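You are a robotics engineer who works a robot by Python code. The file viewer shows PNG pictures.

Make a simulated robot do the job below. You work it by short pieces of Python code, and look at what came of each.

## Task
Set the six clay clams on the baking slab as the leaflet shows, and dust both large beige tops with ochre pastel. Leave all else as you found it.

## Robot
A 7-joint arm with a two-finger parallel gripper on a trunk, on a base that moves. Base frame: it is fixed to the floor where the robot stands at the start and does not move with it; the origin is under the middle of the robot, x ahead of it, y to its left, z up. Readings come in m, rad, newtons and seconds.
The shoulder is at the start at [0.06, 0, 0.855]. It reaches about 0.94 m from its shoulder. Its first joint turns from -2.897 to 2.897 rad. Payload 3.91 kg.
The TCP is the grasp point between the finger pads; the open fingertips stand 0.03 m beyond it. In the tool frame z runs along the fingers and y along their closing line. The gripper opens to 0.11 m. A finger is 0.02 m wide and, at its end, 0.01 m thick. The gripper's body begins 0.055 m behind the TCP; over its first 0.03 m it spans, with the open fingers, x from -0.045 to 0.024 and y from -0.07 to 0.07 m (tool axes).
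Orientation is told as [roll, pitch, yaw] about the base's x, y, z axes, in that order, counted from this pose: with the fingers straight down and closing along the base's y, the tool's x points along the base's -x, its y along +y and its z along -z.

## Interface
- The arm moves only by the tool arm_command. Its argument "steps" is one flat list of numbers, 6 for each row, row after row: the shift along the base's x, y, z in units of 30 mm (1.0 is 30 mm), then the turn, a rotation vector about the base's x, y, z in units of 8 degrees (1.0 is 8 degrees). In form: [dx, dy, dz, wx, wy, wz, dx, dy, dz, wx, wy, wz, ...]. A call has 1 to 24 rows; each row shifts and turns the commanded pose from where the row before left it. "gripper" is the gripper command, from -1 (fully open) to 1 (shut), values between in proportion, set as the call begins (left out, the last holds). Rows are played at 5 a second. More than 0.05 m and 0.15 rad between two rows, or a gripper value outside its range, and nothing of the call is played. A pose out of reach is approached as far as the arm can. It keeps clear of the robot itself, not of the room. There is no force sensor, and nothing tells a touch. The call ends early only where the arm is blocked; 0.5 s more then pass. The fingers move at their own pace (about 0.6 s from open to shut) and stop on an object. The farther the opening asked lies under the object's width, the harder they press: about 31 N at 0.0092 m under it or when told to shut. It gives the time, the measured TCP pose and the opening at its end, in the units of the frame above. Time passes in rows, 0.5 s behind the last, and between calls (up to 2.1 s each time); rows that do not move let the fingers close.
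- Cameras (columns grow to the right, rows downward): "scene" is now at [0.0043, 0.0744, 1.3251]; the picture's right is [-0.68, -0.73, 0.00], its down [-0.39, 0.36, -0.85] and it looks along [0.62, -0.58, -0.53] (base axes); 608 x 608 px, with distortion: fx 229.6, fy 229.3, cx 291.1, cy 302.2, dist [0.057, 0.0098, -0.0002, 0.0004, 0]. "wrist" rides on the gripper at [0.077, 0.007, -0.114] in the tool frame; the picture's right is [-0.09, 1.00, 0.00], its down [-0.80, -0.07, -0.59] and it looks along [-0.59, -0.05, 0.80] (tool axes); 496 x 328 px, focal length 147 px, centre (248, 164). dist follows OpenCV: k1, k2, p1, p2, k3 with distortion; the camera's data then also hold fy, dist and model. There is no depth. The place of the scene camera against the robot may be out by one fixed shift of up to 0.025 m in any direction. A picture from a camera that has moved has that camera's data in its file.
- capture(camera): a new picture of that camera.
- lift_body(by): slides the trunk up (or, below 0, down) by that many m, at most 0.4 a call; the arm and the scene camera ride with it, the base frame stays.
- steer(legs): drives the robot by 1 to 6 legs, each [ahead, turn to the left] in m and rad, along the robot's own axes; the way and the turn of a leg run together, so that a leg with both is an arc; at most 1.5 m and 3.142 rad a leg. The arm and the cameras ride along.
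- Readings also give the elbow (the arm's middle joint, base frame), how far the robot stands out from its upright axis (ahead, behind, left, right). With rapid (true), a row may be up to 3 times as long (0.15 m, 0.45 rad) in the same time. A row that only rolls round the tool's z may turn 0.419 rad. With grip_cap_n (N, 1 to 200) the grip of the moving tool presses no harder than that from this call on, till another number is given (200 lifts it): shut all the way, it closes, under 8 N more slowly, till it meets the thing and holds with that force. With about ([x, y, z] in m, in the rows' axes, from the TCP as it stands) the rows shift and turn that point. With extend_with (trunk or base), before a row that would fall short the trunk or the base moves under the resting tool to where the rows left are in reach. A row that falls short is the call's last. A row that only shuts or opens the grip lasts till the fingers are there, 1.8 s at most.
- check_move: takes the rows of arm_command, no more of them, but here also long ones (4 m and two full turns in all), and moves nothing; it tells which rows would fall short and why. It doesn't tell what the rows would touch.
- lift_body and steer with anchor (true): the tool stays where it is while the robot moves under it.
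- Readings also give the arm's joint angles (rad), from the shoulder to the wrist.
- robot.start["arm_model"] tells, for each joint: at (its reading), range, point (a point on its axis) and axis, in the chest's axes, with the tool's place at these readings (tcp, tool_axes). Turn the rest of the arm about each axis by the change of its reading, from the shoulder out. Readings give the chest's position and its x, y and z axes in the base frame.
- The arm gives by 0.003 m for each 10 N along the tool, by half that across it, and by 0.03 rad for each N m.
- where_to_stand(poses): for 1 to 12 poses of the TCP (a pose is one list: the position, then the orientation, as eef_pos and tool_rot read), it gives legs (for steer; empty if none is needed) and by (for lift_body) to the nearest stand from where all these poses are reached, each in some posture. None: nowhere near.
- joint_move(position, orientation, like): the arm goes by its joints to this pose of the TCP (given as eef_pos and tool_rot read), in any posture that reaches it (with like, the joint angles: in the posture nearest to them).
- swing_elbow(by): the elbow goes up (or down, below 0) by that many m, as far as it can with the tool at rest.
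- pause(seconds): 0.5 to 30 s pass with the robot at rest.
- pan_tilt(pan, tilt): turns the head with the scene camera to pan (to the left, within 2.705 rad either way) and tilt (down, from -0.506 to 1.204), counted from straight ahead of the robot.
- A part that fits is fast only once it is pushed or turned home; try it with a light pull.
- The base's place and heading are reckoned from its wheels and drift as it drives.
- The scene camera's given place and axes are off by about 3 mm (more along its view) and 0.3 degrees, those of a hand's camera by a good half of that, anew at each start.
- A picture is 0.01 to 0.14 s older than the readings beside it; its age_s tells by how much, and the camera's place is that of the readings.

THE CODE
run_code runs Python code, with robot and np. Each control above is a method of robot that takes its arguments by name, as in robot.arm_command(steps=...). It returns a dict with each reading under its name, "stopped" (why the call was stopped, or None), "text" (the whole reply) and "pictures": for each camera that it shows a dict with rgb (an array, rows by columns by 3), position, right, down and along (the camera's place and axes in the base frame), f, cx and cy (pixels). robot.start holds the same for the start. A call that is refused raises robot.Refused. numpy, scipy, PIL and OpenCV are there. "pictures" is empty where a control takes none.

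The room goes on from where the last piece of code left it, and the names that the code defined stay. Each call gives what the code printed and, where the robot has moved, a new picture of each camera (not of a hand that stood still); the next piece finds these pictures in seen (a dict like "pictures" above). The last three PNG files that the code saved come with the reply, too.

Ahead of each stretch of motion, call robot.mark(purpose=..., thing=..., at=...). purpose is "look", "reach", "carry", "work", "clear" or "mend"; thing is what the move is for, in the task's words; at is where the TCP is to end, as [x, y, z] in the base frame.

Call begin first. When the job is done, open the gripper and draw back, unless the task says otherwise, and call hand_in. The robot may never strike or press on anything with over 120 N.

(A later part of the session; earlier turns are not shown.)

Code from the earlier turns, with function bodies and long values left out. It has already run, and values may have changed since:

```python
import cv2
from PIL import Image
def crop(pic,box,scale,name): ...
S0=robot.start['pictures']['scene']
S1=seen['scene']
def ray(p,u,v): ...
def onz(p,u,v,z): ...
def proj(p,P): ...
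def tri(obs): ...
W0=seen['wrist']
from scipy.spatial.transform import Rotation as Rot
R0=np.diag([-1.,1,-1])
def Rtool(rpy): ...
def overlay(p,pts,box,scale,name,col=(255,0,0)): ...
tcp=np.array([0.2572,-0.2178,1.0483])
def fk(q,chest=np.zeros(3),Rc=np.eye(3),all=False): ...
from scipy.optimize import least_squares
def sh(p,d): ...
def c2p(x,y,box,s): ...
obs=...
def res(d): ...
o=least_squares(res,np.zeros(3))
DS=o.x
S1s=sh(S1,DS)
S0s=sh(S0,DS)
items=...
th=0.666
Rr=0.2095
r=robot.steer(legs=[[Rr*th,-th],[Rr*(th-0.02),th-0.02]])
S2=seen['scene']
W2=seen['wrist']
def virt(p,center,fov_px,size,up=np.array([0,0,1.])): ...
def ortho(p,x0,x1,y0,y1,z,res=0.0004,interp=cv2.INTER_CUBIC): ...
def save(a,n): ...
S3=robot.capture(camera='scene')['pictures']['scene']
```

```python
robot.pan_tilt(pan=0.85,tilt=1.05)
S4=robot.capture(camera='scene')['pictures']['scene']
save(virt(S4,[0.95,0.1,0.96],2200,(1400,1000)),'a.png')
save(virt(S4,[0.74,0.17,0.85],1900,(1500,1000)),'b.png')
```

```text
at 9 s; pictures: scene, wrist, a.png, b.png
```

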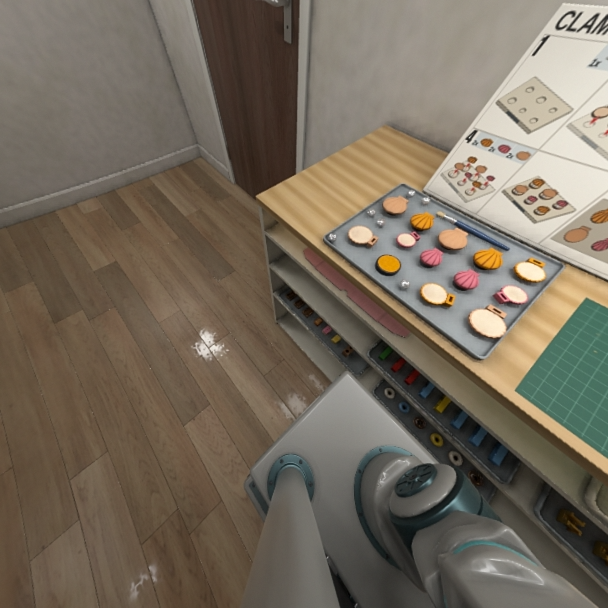

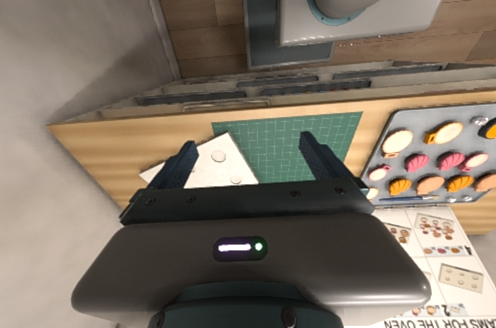

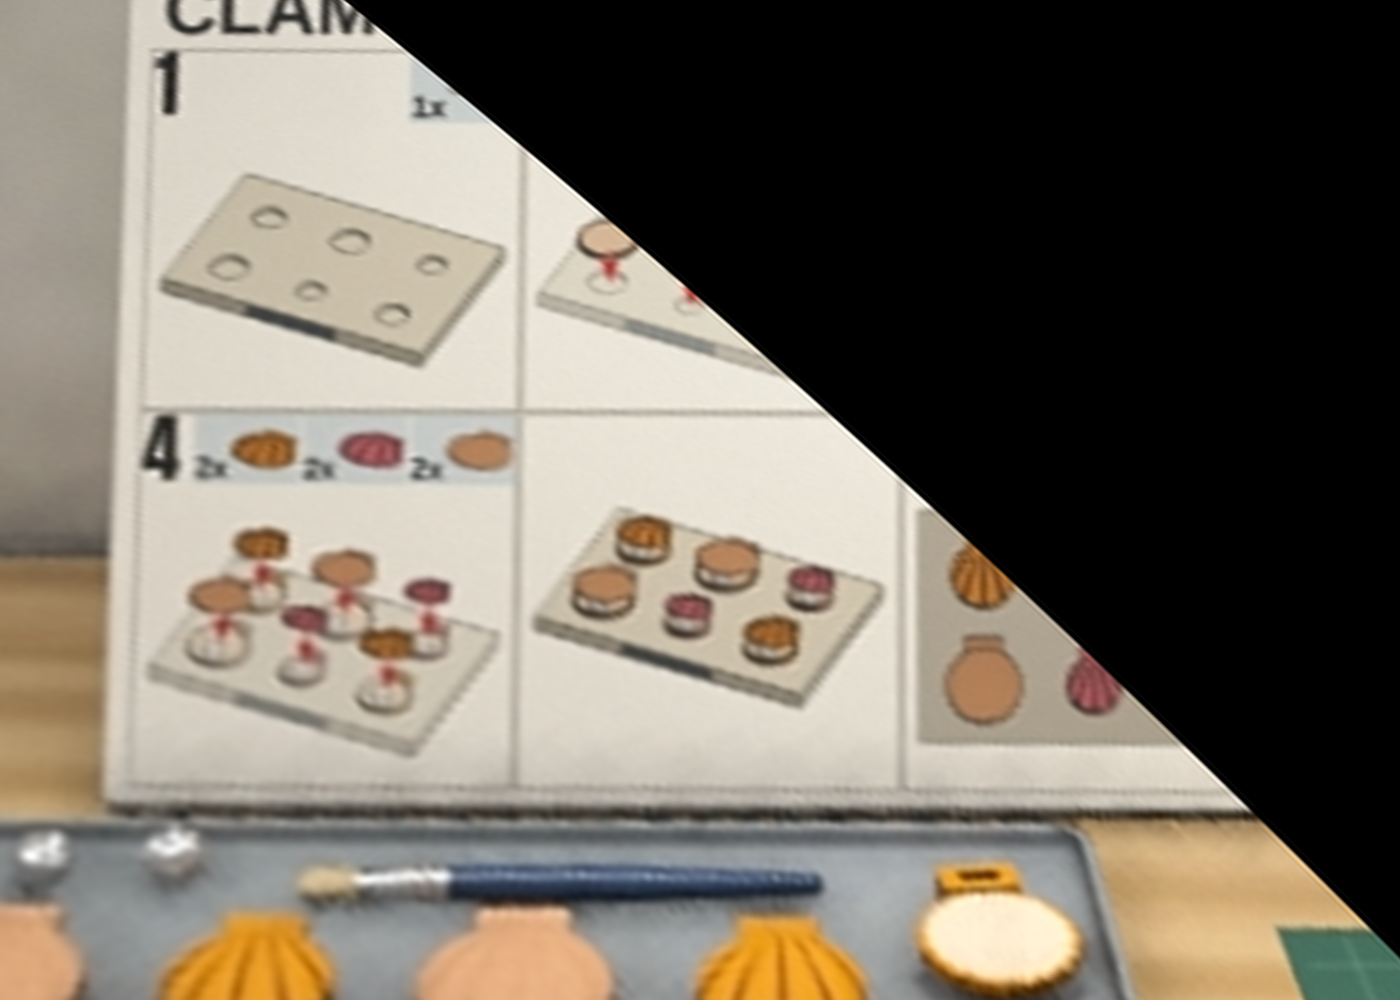

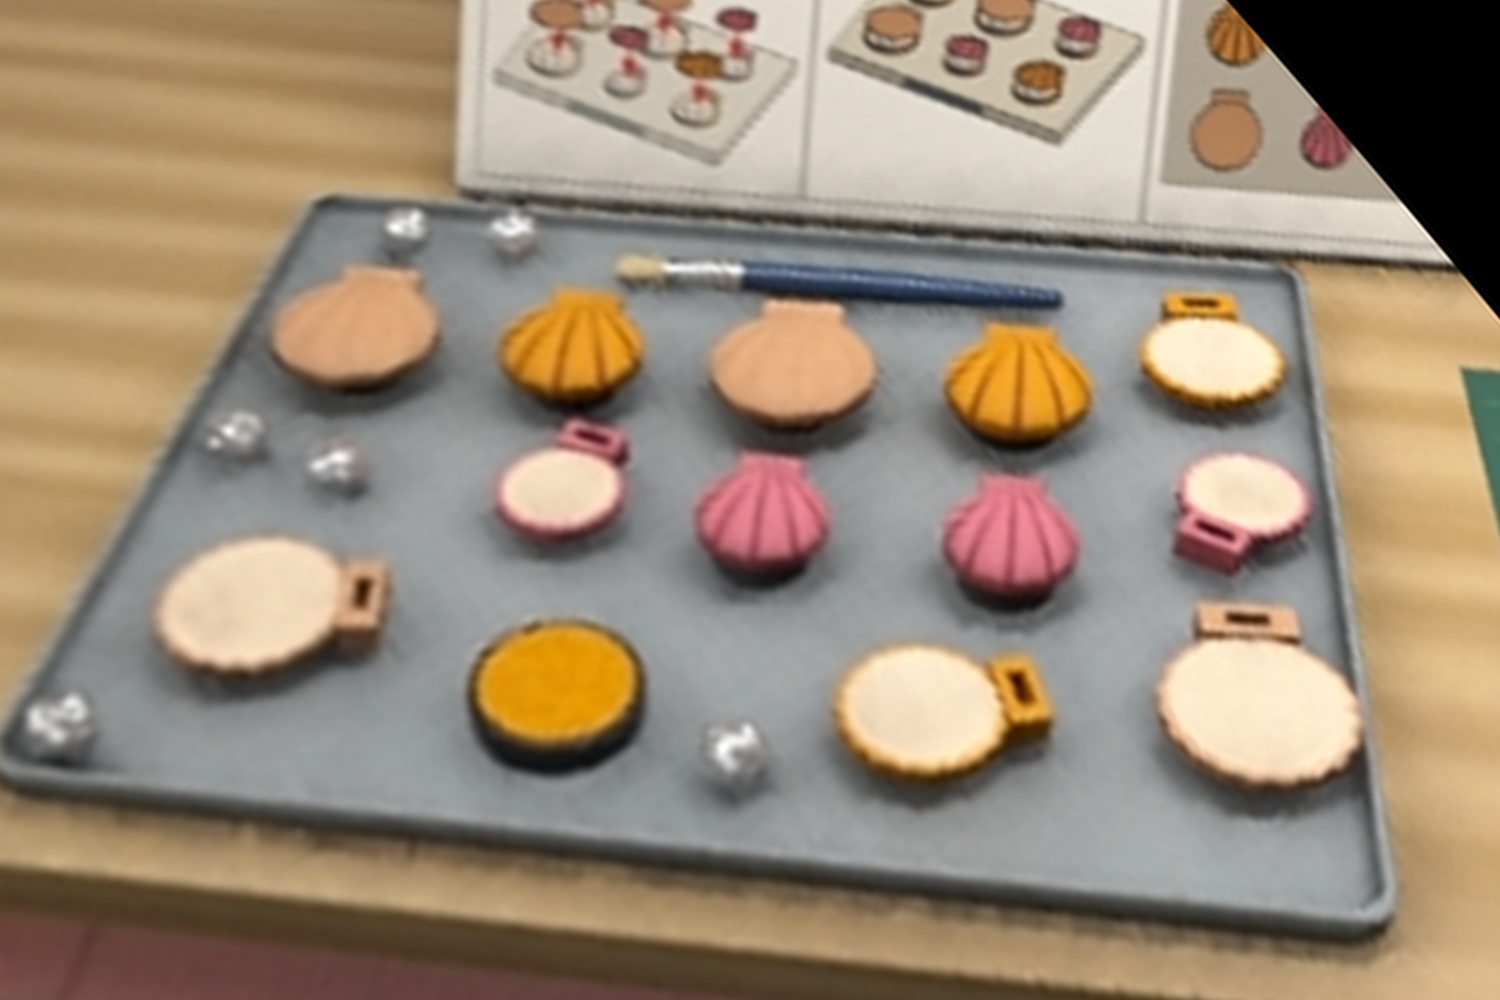

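```python
S2s,S3s,S4s=[sh(s,DS) for s in (S2,S3,S4)]
for s in (S2,S3,S4,W2): print(s['position'])
def grid(im,x1,y1,res,step=0.05):
    im=im.copy();h,w=im.shape[:2]
    for x in np.arange(np.floor(x1/step)*step,x1-h*res,-step):
        v=int(round((x1-x)/res));cv2.line(im,(0,v),(12,v),(255,0,0),1);cv2.putText(im,'%.2f'%x,(14,v+4),0,.4,(255,0,0),1)
    for y in np.arange(np.floor(y1/step)*step,y1-w*res,-step):
        u=int(round((y1-y)/res));cv2.line(im,(u,0),(u,12),(255,0,0),1);cv2.putText(im,'%.2f'%y,(u-14,24),0,.4,(255,0,0),1)
    return im
for n,s in (('a',S4s),('b',W2),('c',S3s)):
    save(grid(ortho(s,0.56,0.94,-0.06,0.40,0.85),0.94,0.40,0.0004),n+'.png')
```

```text
[0.2982 0.0574 1.3207]
[ 0.2516 -0.0047  1.2886]
[0.2426 0.1176 1.2775]
[ 0.4394 -0.3072  1.162 ]
at 9 s; pictures: a.png, b.png, c.png
```

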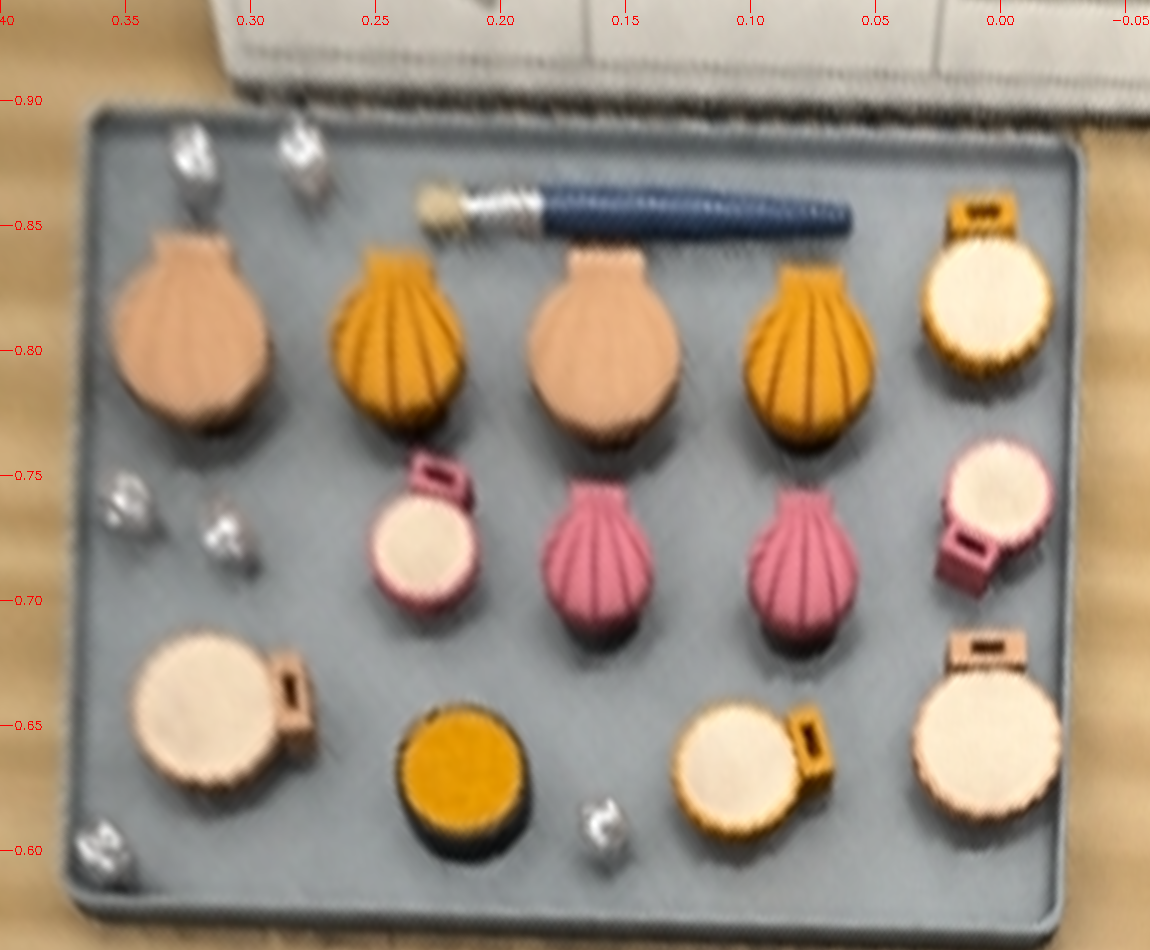

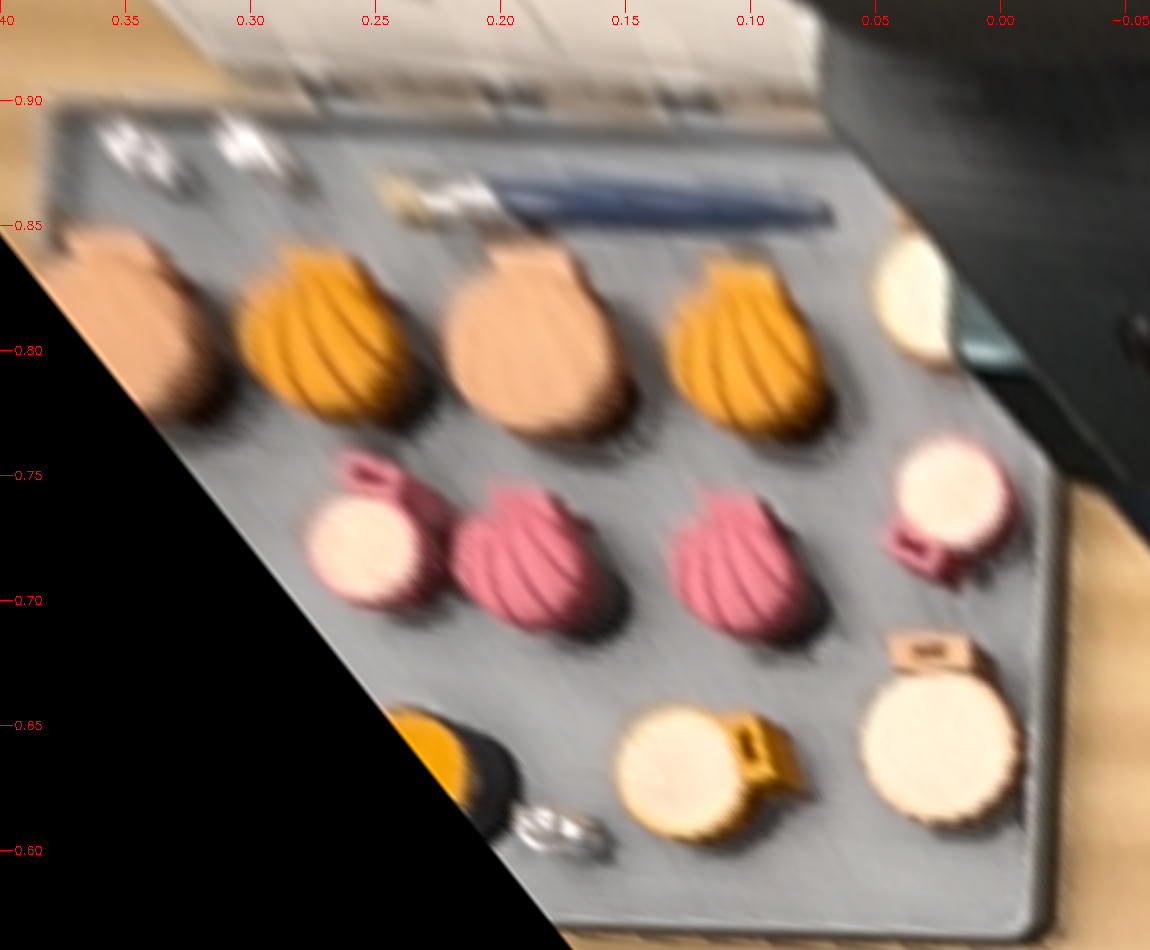

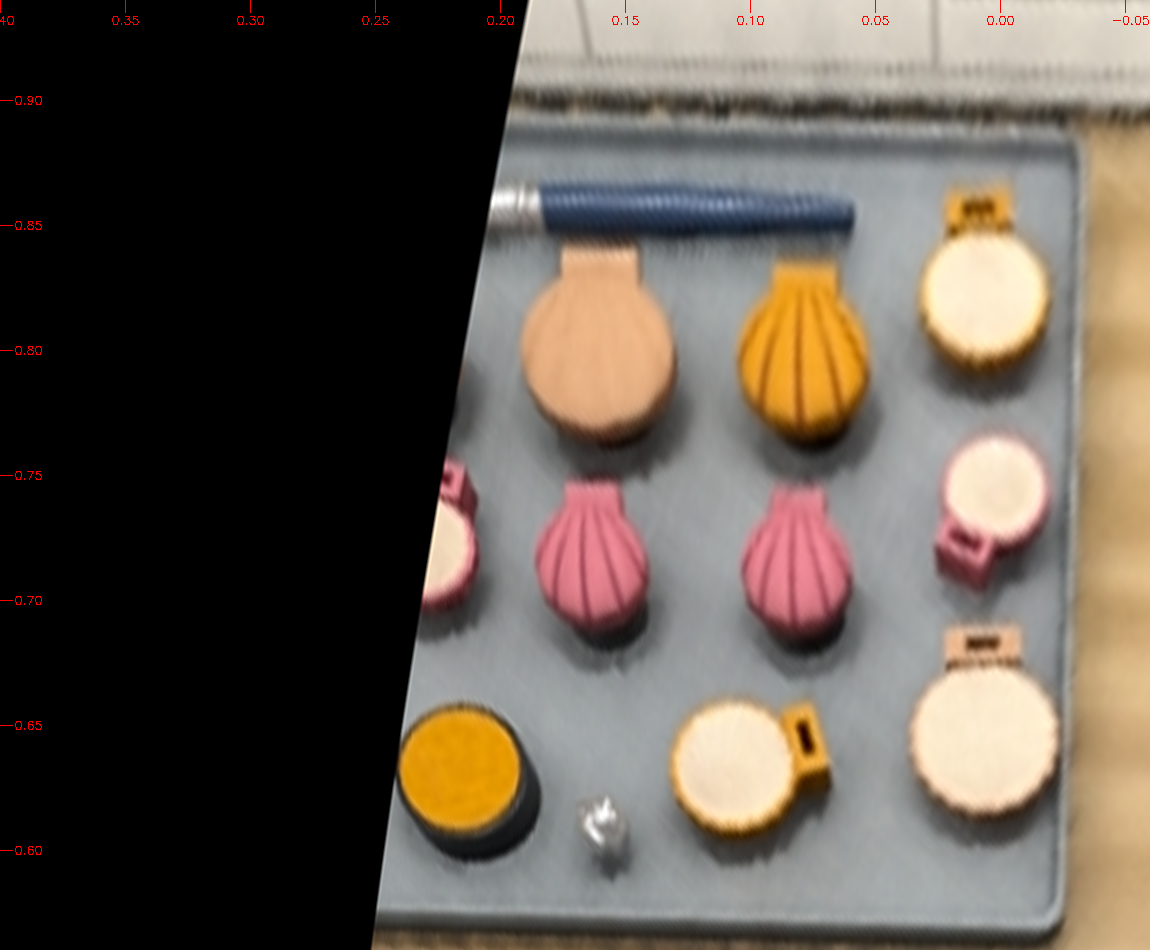

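```python
from scipy.spatial.transform import Slerp
from scipy.interpolate import CubicSpline
class St: pass
st=St(); LOG=[]; WP={}
def Ryaw(yaw,pitch=0.,roll=0.):  # degrees; pitch about the turned y axis
    return Rot.from_euler('xyz',np.radians([roll,pitch,yaw])).as_matrix()@R0
def gcmd(w): return float(np.clip(1-w/0.055,-1,1))
def sync(r):
    st.P=np.array(r['eef_pos']);st.R=Rtool(r['tool_rot']);st.r=r
def rows_from(Ps,Rs):
    rows=[];p=st.P;R_=st.R
    for P,Rn in zip(Ps,Rs):
        rows+=list((P-p)/0.03)+list(Rot.from_matrix(Rn@R_.T).as_rotvec()/np.radians(8));p=P;R_=Rn
    return [float(x) for x in rows]
def bez(C,t):
    C=[np.array(c,float) for c in C]
    while len(C)>1: C=[(1-t)*a+t*b for a,b in zip(C[:-1],C[1:])]
    return C[0]
def plan(P,R_=None,via=(),vmax=0.044,wmax=0.135,nmin=2,rot=(0,1),rv=None,ease=0.6):
    R_=st.R if R_ is None else R_
    C=[st.P]+list(via)+[np.array(P,float)]
    tt=np.linspace(0,1,300);pts=np.array([bez(C,t) for t in tt])
    s=np.r_[0,np.cumsum(np.linalg.norm(np.diff(pts,axis=0),axis=1))];L=s[-1]
    rv=Rot.from_matrix(R_@st.R.T).as_rotvec() if rv is None else np.array(rv)
    for n in range(nmin,200):
        u=np.arange(n+1)/n
        w=np.minimum(1,np.minimum(np.arange(n)+1,n-np.arange(n))/3.0)*ease+(1-ease)
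        e=np.r_[0,np.cumsum(w)]/w.sum()
        Ps=np.stack([np.interp(e*L,s,pts[:,k]) for k in range(3)],1) if L>1e-9 else np.repeat([st.P],n+1,0)
        f=np.clip((e-rot[0])/(rot[1]-rot[0]),0,1)
        if np.max(np.linalg.norm(np.diff(Ps,axis=0),axis=1))<=vmax and np.max(np.diff(f))*np.linalg.norm(rv)<=wmax: break
    Rs=[Rot.from_rotvec(rv*x).as_matrix()@st.R for x in f]
    return list(Ps[1:]),Rs[1:]
def play(Ps,Rs,w=None,quiet=False,**kw):
    for i in range(0,len(Ps),24):
        a=dict(steps=rows_from(Ps[i:i+24],Rs[i:i+24]),**kw)
        if w is not None: a['gripper']=gcmd(w)
        r=robot.arm_command(**a)
        st.P=np.array(Ps[i:i+24][-1]);st.R=Rs[i:i+24][-1];st.r=r
        e=np.array(r['eef_pos'])-st.P;er=Rot.from_matrix(Rtool(r['tool_rot'])@st.R.T).as_rotvec()
        LOG.append((st.P.copy(),st.R.copy(),{k:v for k,v in r.items() if k not in('pictures','text')}))
        if not quiet: print('t',r['t'],'n',len(Ps[i:i+24]),'eef',r['eef_pos'],'err mm',np.round(e*1000,1),'mrad',np.round(er*1000),'w',r['grip_width'],'q',r['joint angles'],'stop',r['stopped'])
        if r['stopped']: print(r['text']);raise RuntimeError('stopped')
    return r
def go(P,R_=None,w=None,cap=None,**kw):
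    Ps,Rs=plan(P,R_,**kw)
    return play(Ps,Rs,w,**({'grip_cap_n':cap} if cap else {}))
def snap(name):
    r=robot.capture(camera='wrist');p=r['pictures']['wrist']
    p['P']=np.array(st.r['eef_pos']);p['R']=Rtool(st.r['tool_rot']);p['Pc']=st.P.copy();p['Rc']=st.R.copy();p['w']=st.r['grip_width'];WP[name]=p;return p
robot.mark(purpose="reach", thing="beige bottom shell", at=[0.635,0.015,0.99])
robot.pan_tilt(pan=-0.25,tilt=0.85)
r=robot.lift_body(by=0.15,anchor=True);print(r['text']);sync(r);snap('w0')
r=go([0.635,0.015,0.99],Ryaw(0),w=0.078);print(r['text']);p=snap('w1')
print(r['pictures'].keys())
crop(p,(100,0,496,200),3.5,'a.png')
```

```text
t: 13.6
eef_pos: [0.5147, -0.3147, 1.0461]
tool_rot: [0.001, -0.001, -0.023]
grip_width: 0.1098
joint angles: [0.204, -0.22, -0.545, 2.25, -0.127, 1.086, -0.677]
elbow: [0.2683, -0.1017, 1.3831]
trunk travel left (down, up): [-0.45, 0.16]
robot x, y, heading: [0.2656, -0.091, -0.021]
stands out: [0.314, 0.259, 0.258, 0.287]
chest position: [0.2632, -0.0931, 1.0049]
chest axes: [[0.9997, -0.0226, 0.0], [0.0226, 0.9997, 0.0], [0.0, 0.0, 1.0]]
head pan, tilt: [-0.248, 0.848]
t 16.0 n 10 eef [0.6354, 0.016, 0.9918] err mm [0.4 1.  1.8] mrad [1. 4. 3.] w 0.078 q [-0.171, -0.01, 0.185, 2.25, 0.005, 0.904, 0.328] stop None
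t: 16.0
eef_pos: [0.6354, 0.016, 0.9918]
tool_rot: [0.001, 0.004, 0.003]
grip_width: 0.078
joint angles: [-0.171, -0.01, 0.185, 2.25, 0.005, 0.904, 0.328]
elbow: [0.3565, -0.0823, 1.3831]
joints allow a turn about the tool's z of: [2.618, -3.316]
trunk travel left (down, up): [-0.45, 0.16]
robot x, y, heading: [0.2656, -0.091, -0.021]
stands out: [0.427, 0.259, 0.258, 0.258]
chest position: [0.2631, -0.0931, 1.0047]
chest axes: [[0.9997, -0.0226, 0.0001], [0.0226, 0.9997, 0.0], [-0.0001, 0.0, 1.0]]
head pan, tilt: [-0.248, 0.848]
dict_keys([])
at 16 s; pictures: scene, wrist, a.png
```

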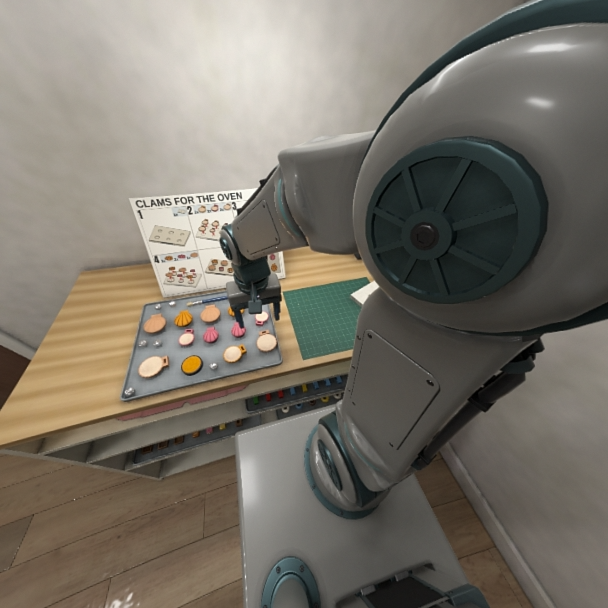

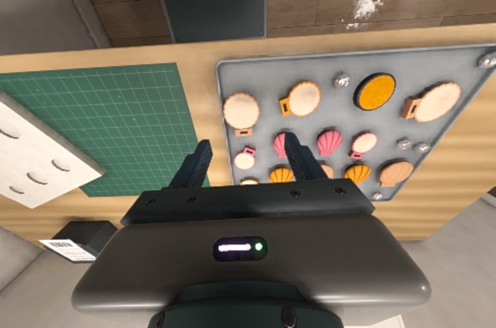

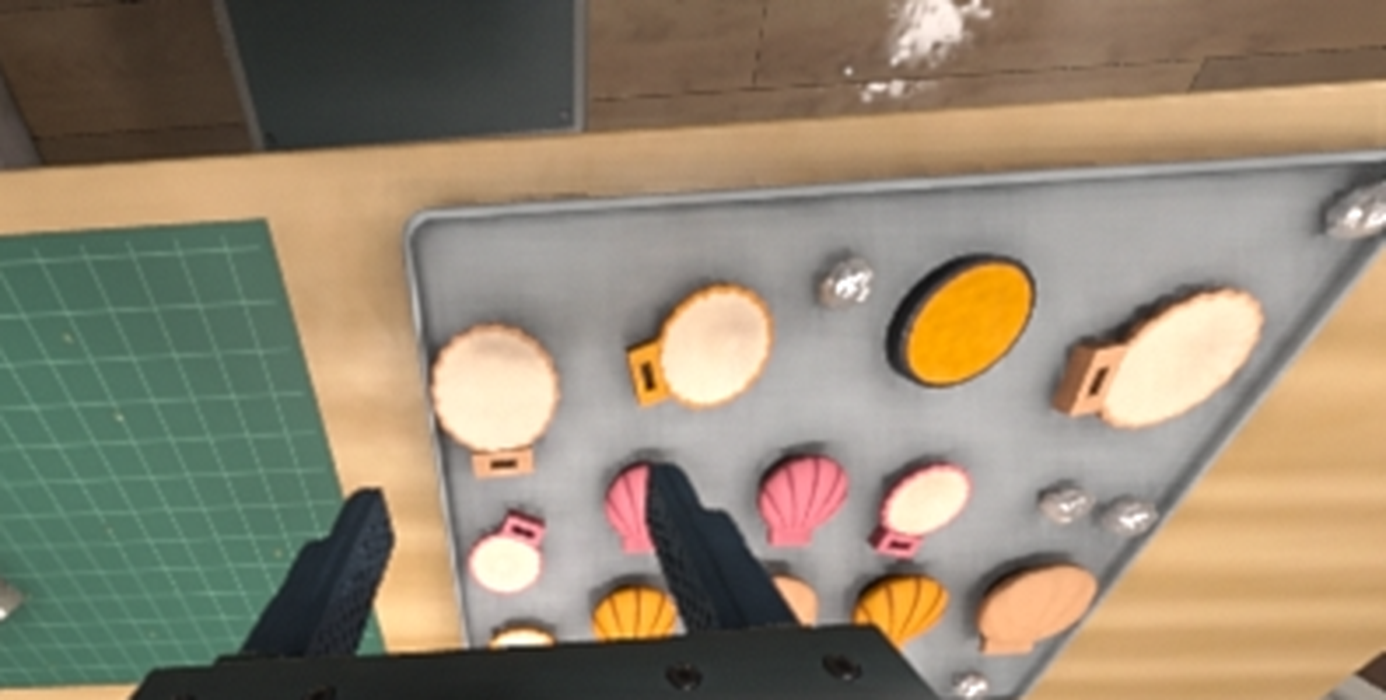

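```python
w0,w1=WP['w0'],WP['w1']
for p in (w0,w1):
    Rc=np.stack([p['right'],p['down'],p['along']],1)
    print(np.round(p['R'].T@(p['position']-p['P']),4),np.round(p['R'].T@Rc,4).tolist(),p['age_s'])
a=ortho(w0,0.56,0.80,-0.06,0.2,0.863,0.0004);b=ortho(w1,0.56,0.80,-0.06,0.2,0.863,0.0004)
save(np.hstack([grid(a,0.8,0.2,0.0004),grid(b,0.8,0.2,0.0004)]),'a.png')
a=ortho(w0,0.55,0.9,-0.68,-0.25,0.855,0.0006);b=ortho(w1,0.55,0.9,-0.68,-0.25,0.855,0.0006);c=ortho(S2s,0.55,0.9,-0.68,-0.25,0.855,0.0006);d=ortho(S1s,0.55,0.9,-0.68,-0.25,0.855,0.0006)
save(np.vstack([np.hstack([grid(a,0.9,-0.25,0.0006),grid(b,0.9,-0.25,0.0006)]),np.hstack([grid(c,0.9,-0.25,0.0006),grid(d,0.9,-0.25,0.0006)])]),'b.png')
```

```text
[ 0.0761  0.0049 -0.1158] [[-0.0876, -0.802, -0.5907], [0.9962, -0.0703, -0.0523], [0.0004, -0.593, 0.8052]] 0.035
[ 0.0768  0.0064 -0.1146] [[-0.0881, -0.7997, -0.5939], [0.996, -0.0713, -0.0518], [-0.001, -0.5961, 0.8029]] 0.014
at 16 s; pictures: a.png, b.png
```

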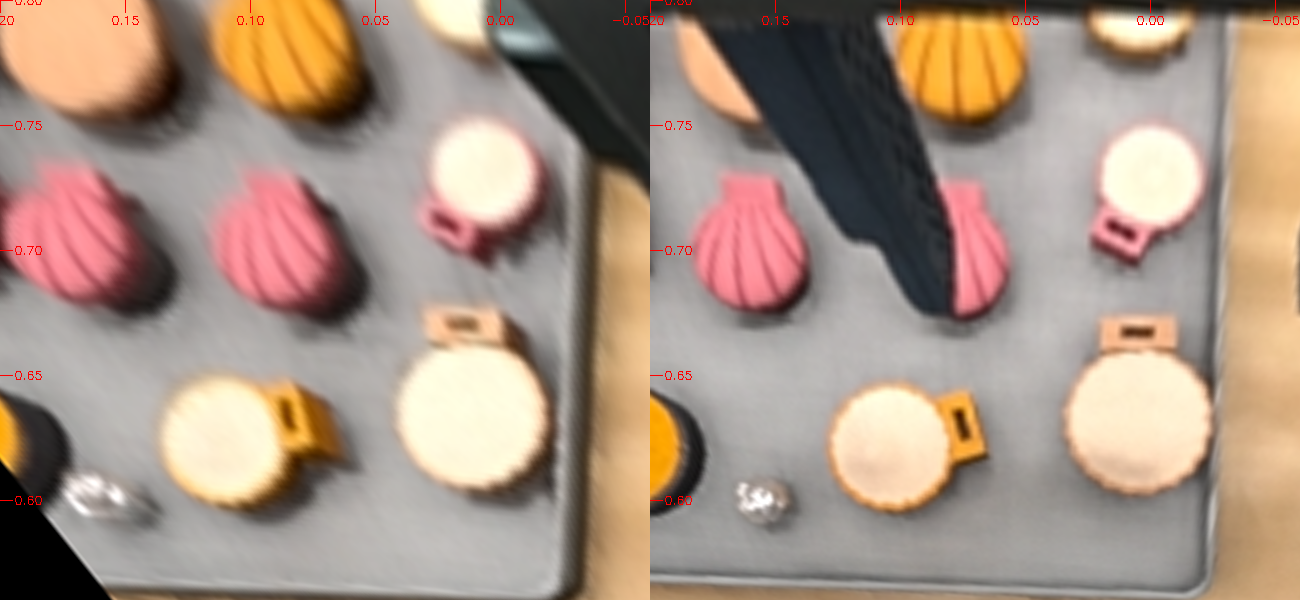

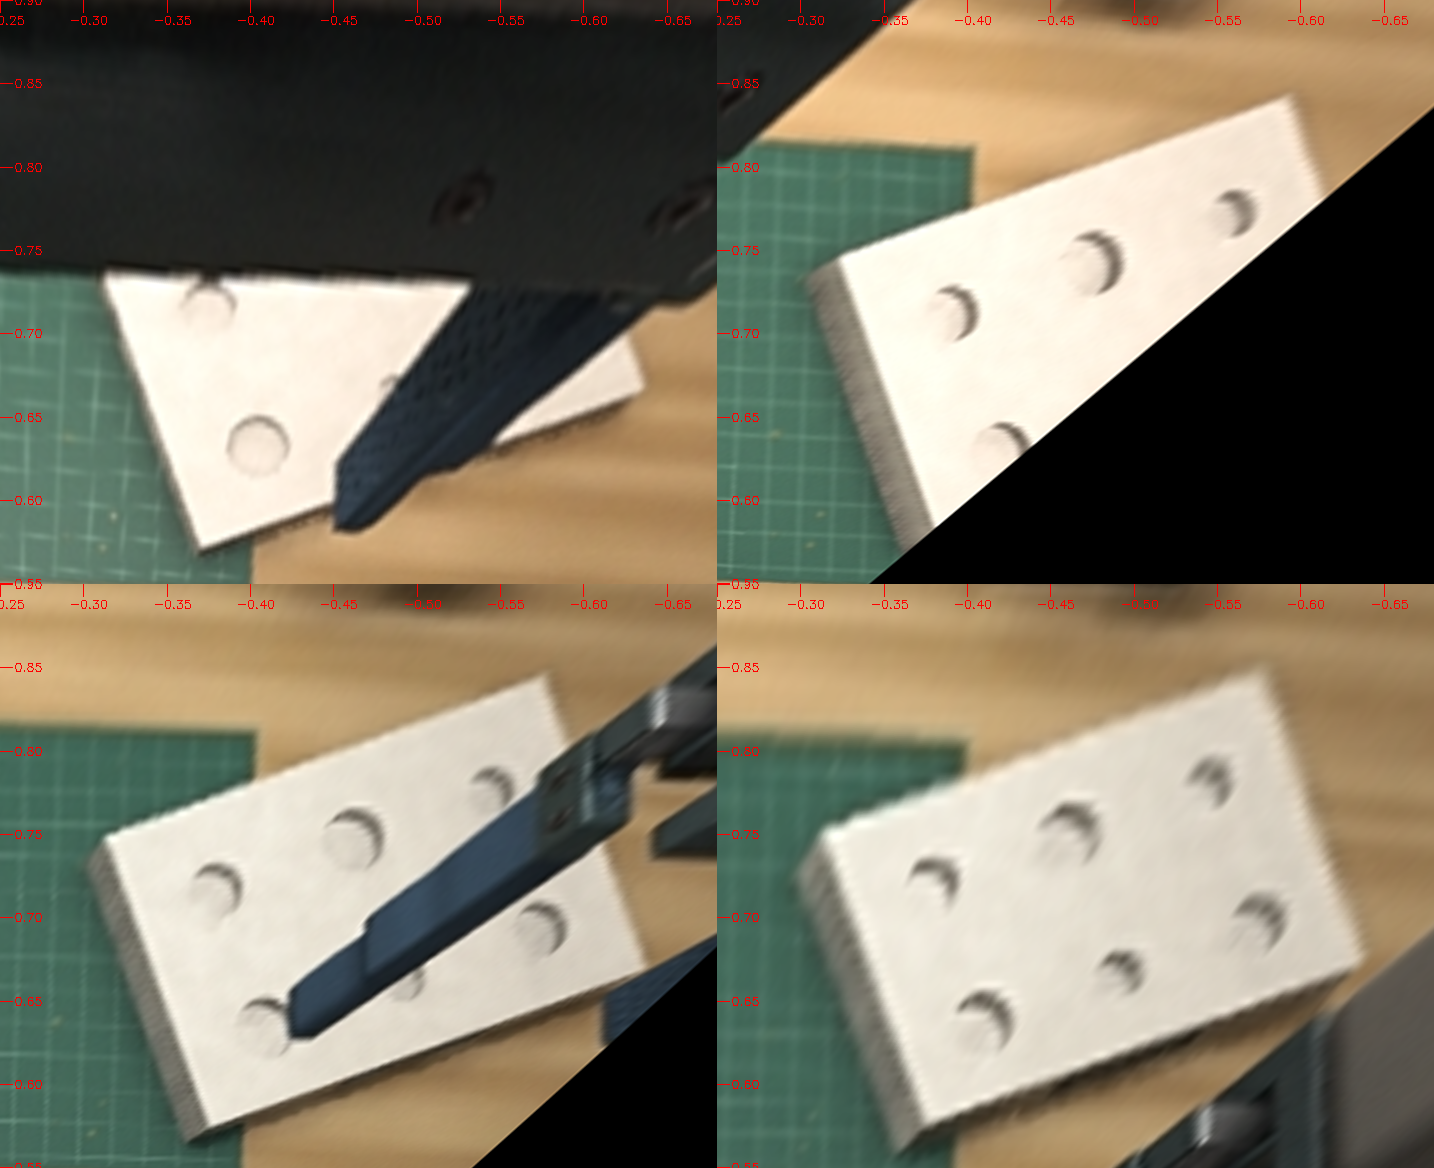

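```python
for i in range(3):
    r=robot.capture(camera='wrist');p=r['pictures']['wrist'];print(r['text'],{k:v for k,v in r.items() if k not in('pictures','text')},p['position'],p['right'],p['along'])
print(w0['position'],w0['right'],w0['along']);print(W2['position'],W2['right'],W2['along']);print(w1['position'],w1['right'],w1['along'])
print(np.abs(p['rgb'].astype(int)-w1['rgb']).mean(), p['f'])
q=st.r['joint angles'];P,Rr=fk(q,np.array(st.r['chest position']),np.array(st.r['chest axes']).T);print(P,Rot.from_matrix(Rr@R0.T).as_euler('xyz'))
```

```text
taken {'stopped': None, 'taken': ''} [0.559  0.0221 1.1067] [0.0851 0.9963 0.0016] [ 0.5908 -0.0492 -0.8053]
taken {'stopped': None, 'taken': ''} [0.559  0.0221 1.1067] [0.0851 0.9963 0.0016] [ 0.5908 -0.0492 -0.8053]
taken {'stopped': None, 'taken': ''} [0.559  0.0221 1.1067] [0.0851 0.9963 0.0016] [ 0.5908 -0.0492 -0.8053]
[ 0.4386 -0.3082  1.1618] [1.105e-01 9.939e-01 7.000e-04] [ 0.5902 -0.0651 -0.8047]
[ 0.4394 -0.3072  1.162 ] [ 1.088e-01  9.941e-01 -9.000e-04] [ 0.5904 -0.0654 -0.8044]
[0.559  0.0221 1.1067] [0.0851 0.9963 0.0016] [ 0.5908 -0.0492 -0.8053]
6.734174206661422 147.3
[0.63601725 0.01474352 0.99262013] [0.00112622 0.00304091 0.00244754]
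at 16 s; pictures: none, as the robot has not moved
```

```python
from scipy import ndimage as ndi
def samp(p,P,img=None):
    img=p['rgb'] if img is None else img
    sh_=P.shape[:-1];uv=proj(p,P.reshape(-1,3))
    return np.stack([ndi.map_coordinates(img[...,c].astype(float),[uv[:,1],uv[:,0]],order=3,mode='nearest') for c in range(3)],-1).reshape(*sh_,3)
def patch(p,c,z,half=0.045,res=0.00015,yaw=0.):
    s=np.arange(half,-half,-res);Y,X=np.meshgrid(s,s);a=np.radians(yaw)
    P=np.stack([c[0]+X*np.cos(a)-Y*np.sin(a),c[1]+X*np.sin(a)+Y*np.cos(a),np.full(X.shape,z)],-1)
    uv=proj(p,P.reshape(-1,3)).astype(np.float32).reshape(*X.shape,2)
    return cv2.remap(p['rgb'],uv[...,0],uv[...,1],cv2.INTER_CUBIC)
def fit_circle(p,c,z,r,feat,angs,search=0.004,sign=-1,iters=2):
    c=np.array(c[:2],float)
    for it in range(iters):
        a=np.radians(angs);rr=r+np.linspace(-search,search,81)
        P=np.stack([c[0]+np.outer(np.cos(a),rr),c[1]+np.outer(np.sin(a),rr),np.full((len(a),len(rr)),z)],-1)
        F=feat(samp(p,P));G=sign*ndi.gaussian_filter1d(F,0.0003/(rr[1]-rr[0]),axis=1,order=1,mode='nearest')
        k=G.argmax(1);pts=P[np.arange(len(a)),k,:2];ok=(k>1)&(k<79)
        o=least_squares(lambda x:np.linalg.norm(pts[ok]-x[:2],axis=1)-x[2],np.r_[c,r],loss='soft_l1',f_scale=0.0003,x_scale=1e-3)
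        c=o.x[:2];r=o.x[2];search=max(search*0.6,0.002)
    return c,r,np.median(np.abs(o.fun))
def fit_slot(p,c,z,yaw,hl=0.011,hw=0.0055):
    c=np.array(c[:2],float)
    for it in range(4):
        a=np.radians(yaw);X,Y=np.meshgrid(np.linspace(-hw,hw,45),np.linspace(-hl,hl,89))
        P=np.stack([c[0]+X*np.cos(a)-Y*np.sin(a),c[1]+X*np.sin(a)+Y*np.cos(a),np.full(X.shape,z)],-1)
        I=samp(p,P)[...,0];hi=np.percentile(I,80);lo=np.percentile(I,2)
        Wt=np.clip(((hi-I)/(hi-lo)-0.3)/0.4,0,1);lab,n=ndi.label(Wt>0)
        if n>1:
            sc=[Wt[lab==k+1].sum()*np.exp(-((X[lab==k+1].mean()/0.004)**2+(Y[lab==k+1].mean()/0.007)**2)) for k in range(n)];Wt=Wt*(lab==1+np.argmax(sc))
        m=Wt.sum();c=(P[...,:2]*Wt[...,None]).sum((0,1))/m
        D=P[...,:2]-c;C=np.einsum('ij,ijk,ijl->kl',Wt,D,D)/m;ev,V=np.linalg.eigh(C)
    an=np.degrees(np.arctan2(V[1,0],V[0,0]));an=yaw+(an-yaw+90)%180-90
    return c,an,np.sqrt(12*ev)
def tri3(lst):
    return tri([(p,*proj(p,np.array(P))[0]) for p,P in lst])
red=lambda I:I[...,0]-0.5*I[...,2]
B=dict(bB1=dict(c=[0.632,0.005],h=0,r=0.029,d=0.036),bO2=dict(c=[0.622,0.103],h=-75,r=0.025,d=0.0295),bP1=dict(c=[0.729,0.0],h=152,r=0.021,d=0.025))
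for k,b in B.items():
    L=[];L2=[]
    for p,off in ((w0,[0.001,0.005]),(w1,[0,0])):
        c0=np.array(b['c'])+off
        c,r_,e=fit_circle(p,c0,0.863,b['r']-0.002,lambda I:I[...,2]+I[...,1],b['h']+np.linspace(0,355,72))
        s,an,dim=fit_slot(p,c+b['d']*np.array([np.cos(np.radians(b['h'])),np.sin(np.radians(b['h']))]),0.863,b['h'])
        print(k,np.round(c,4),round(r_,4),round(e,5),np.round(s,4),round(an,1),np.round(dim,4),np.degrees(np.arctan2(*(s-c)[::-1])).round(1),np.linalg.norm(s-c).round(4))
        L.append((p,[*c,0.863]));L2.append((p,[*s,0.863]))
    print('   rim',tri3(L),'slot',tri3(L2))
```

```text
bB1 [0.6343 0.0112] 0.0291 0.00037 [0.6706 0.0148] -5.9 [0.0053 0.0115] 5.6 0.0364
bB1 [0.6321 0.004 ] 0.0282 0.00042 [0.6672 0.0051] -0.7 [0.0043 0.0124] 1.8 0.0352
   rim (array([0.63019605, 0.00445784, 0.86928898]), [array([-0.,  0.]), array([-0.,  0.])]) slot (array([0.66375708, 0.00562331, 0.87139651]), [array([ 0. , -0.1]), array([-0. ,  0.1])])
bO2 [0.6235 0.1103] 0.0244 0.00068 [0.6341 0.0852] -74.7 [0.0044 0.012 ] -67.1 0.0272
bO2 [0.6215 0.1038] 0.0231 0.00019 [0.6303 0.0754] -73.4 [0.0043 0.0121] -72.9 0.0297
   rim (array([0.6198913 , 0.10175917, 0.86906547]), [array([-0.,  0.]), array([ 0., -0.])]) slot (array([0.62791351, 0.07332589, 0.8720359 ]), [array([ 0.1, -0.1]), array([-0.1,  0.2])])
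bP1 [0.7303 0.0067] 0.0206 0.00069 [0.7111 0.022 ] 149.2 [0.0044 0.011 ] 141.6 0.0246
bP1 [ 7.289e-01 -4.000e-04] 0.02 0.0003 [0.7081 0.0116] 152.1 [0.0044 0.0121] 150.0 0.024
   rim (array([7.24423999e-01, 2.08822860e-04, 8.69198991e-01]), [array([-0.,  0.]), array([ 0. , -0.1])]) slot (array([0.70270912, 0.01196379, 0.87201776]), [array([-0., -0.]), array([-0. ,  0.1])])
at 16 s; pictures: none, as the robot has not moved
```

```python
def snap(name,n=4):
    ps=[robot.capture(camera='wrist')['pictures']['wrist'] for i in range(n)]
    p=dict(ps[-1]);p['rgb']=np.clip(np.mean([q['rgb'].astype(float) for q in ps],0)+.5,0,255).astype(np.uint8)
    p['P']=np.array(st.r['eef_pos']);p['R']=Rtool(st.r['tool_rot']);p['Pc']=st.P.copy();p['Rc']=st.R.copy();p['w']=st.r['grip_width'];p['name']=name;WP[name]=p;return p
w1=snap('w1')
robot.mark(purpose="reach", thing="beige bottom shell", at=[0.630,0.004,0.892])
go([0.6295,0.0035,0.918],Ryaw(0),w=0.074,vmax=0.03);p=snap('w2')
crop(p,(160,70,400,210),6,'a.png')
save(patch(p,[0.64,0.004],0.869,half=0.06,res=0.00012),'b.png')
```

```text
t 17.0 n 3 eef [0.6291, 0.0028, 0.9186] err mm [-0.4 -0.7  0.6] mrad [3. 4. 3.] w 0.0742 q [-0.161, 0.108, 0.171, 2.375, -0.026, 0.661, 0.328] stop None
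at 17 s; pictures: scene, wrist, a.png, b.png
```

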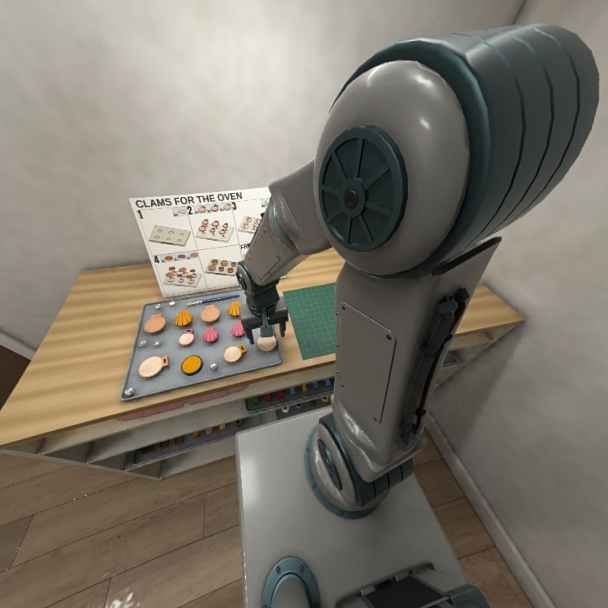

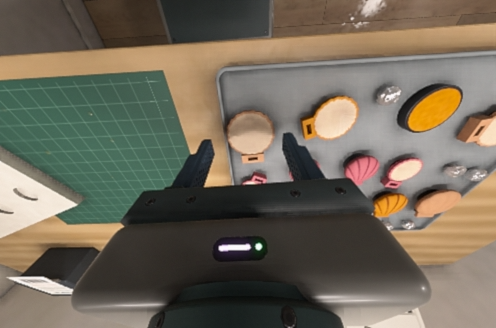

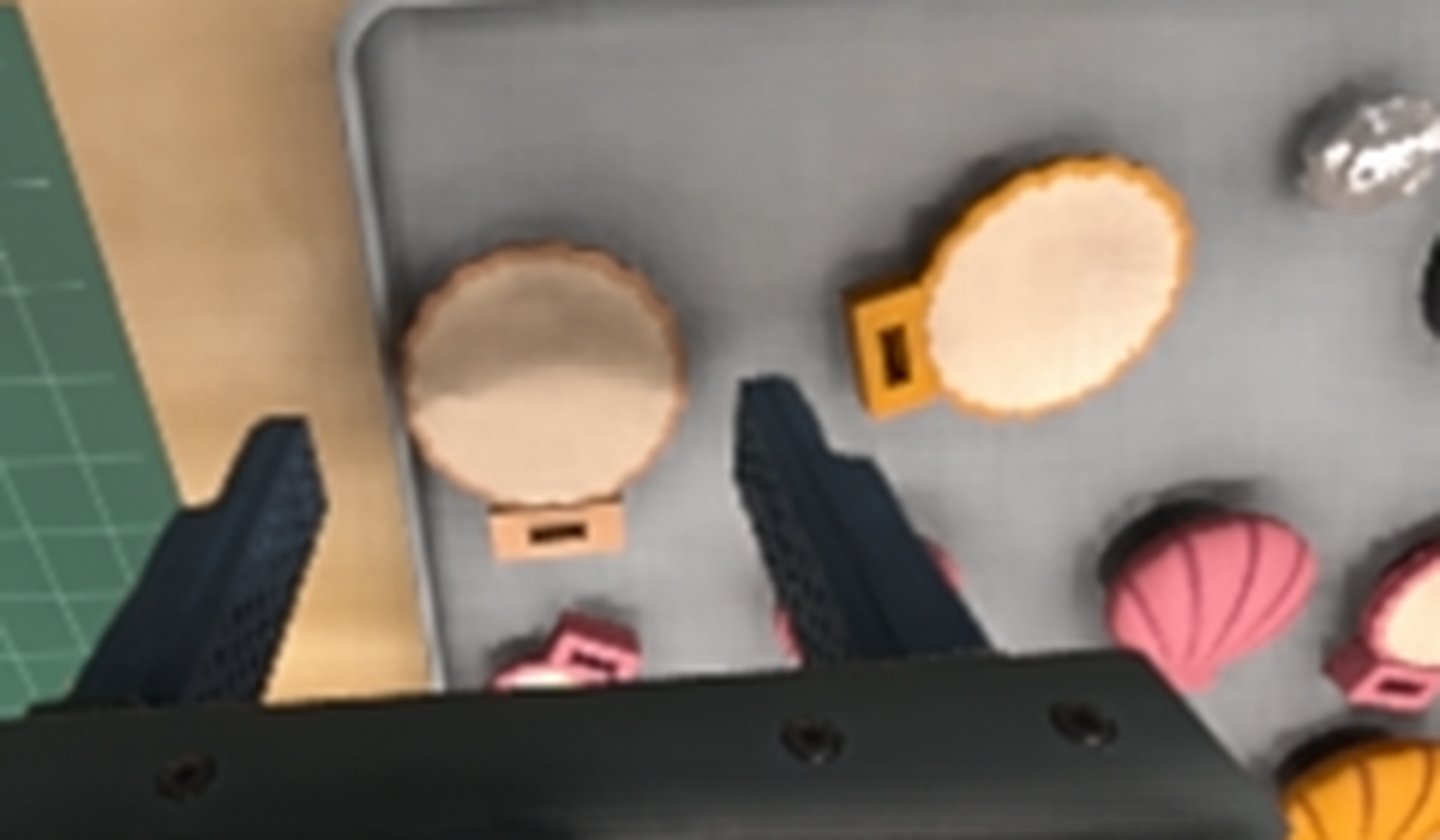

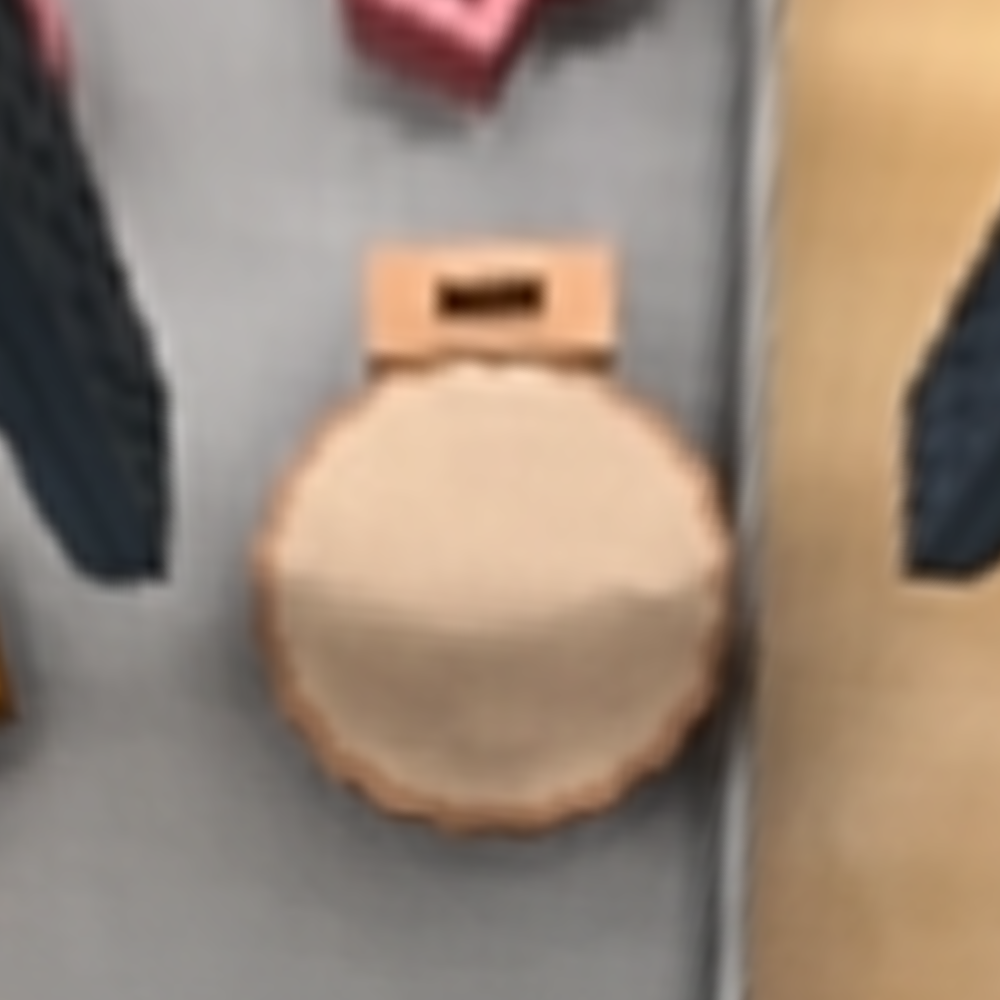

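```python
def camtool(p):
    Rc=np.stack([p['right'],p['down'],p['along']],1)
    return p['R'].T@(p['position']-p['P']),p['R'].T@Rc
for k,p in WP.items(): print(k,np.round(camtool(p)[0],4),np.round(Rot.from_matrix(camtool(p)[1]).as_rotvec(),4))
CT=np.array([0.0768,0.0065,-0.1144]);CR=Rot.from_matrix([camtool(p)[1] for p in WP.values()]).mean().as_matrix()
def mkcam(p,P,R_,ct=None,cr=None):
    ct=CT if ct is None else ct;cr=CR if cr is None else cr
    q=dict(p);M=R_@cr;q['position']=P+R_@ct;q['right'],q['down'],q['along']=M.T;return q
def toolcam(p,**k): return mkcam(p,np.zeros(3),R0,**k)   # frame: x away from the camera, y left, z up, TCP at 0
def show(p,c,z,half,res,yaw=0,step=0.01):
    im=patch(p,c,z,half,res,yaw).copy();n=im.shape[0]
    for s in np.arange(-np.floor(half/step)*step,half,step):
        for t in np.arange(-np.floor(half/step)*step,half,step):
            cv2.drawMarker(im,(int(round((half-t)/res)),int(round((half-s)/res))),(255,0,0) if abs(s)>1e-6 and abs(t)>1e-6 else (0,0,255),cv2.MARKER_CROSS,5,1)
    return im
ims=[]
for k in ('w0','w1','w2'):
    p=WP[k];q=toolcam(p);h=p['w']/2
    ims.append(np.vstack([show(q,[0,s*h],-0.03,0.022,0.0001) for s in (1,-1)]))
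    for s in (1,-1):
        ys=s*h+np.linspace(-.005,.005,101);xs=np.linspace(-0.005,0.005,11)
        P=np.stack([*np.meshgrid(xs,ys,indexing='ij'),np.full((11,101),-0.03)],-1);F=samp(q,P).sum(-1).mean(0)
        g=np.abs(ndi.gaussian_filter1d(F,3,order=1));ye=ys[g.argmax()]
        xs=-0.01+np.linspace(-.005,.005,101);ys=ye+s*np.linspace(0.002,0.006,5)
        P=np.stack([*np.meshgrid(xs,ys,indexing='ij'),np.full((101,5),-0.03)],-1);F=samp(q,P).sum(-1).mean(1)
        g=np.abs(ndi.gaussian_filter1d(F,3,order=1));print(k,s,h,round(ye,4),round(xs[g.argmax()],4))
save(np.hstack(ims),'a.png')
```

```text
w0 [ 0.0761  0.0049 -0.1158] [-0.4802 -0.5249  1.5968]
w1 [ 0.0768  0.0064 -0.1146] [-0.4841 -0.5272  1.5969]
w2 [ 0.0772  0.0065 -0.1148] [-0.4814 -0.5295  1.5966]
w0 1 0.0549 0.0551 -0.0082
w0 -1 0.0549 -0.0589 -0.0081
w1 1 0.039 0.0388 -0.0086
w1 -1 0.039 -0.0425 -0.0082
w2 1 0.0371 0.0368 -0.008
w2 -1 0.0371 -0.0405 -0.0081
at 17 s; pictures: a.png
```

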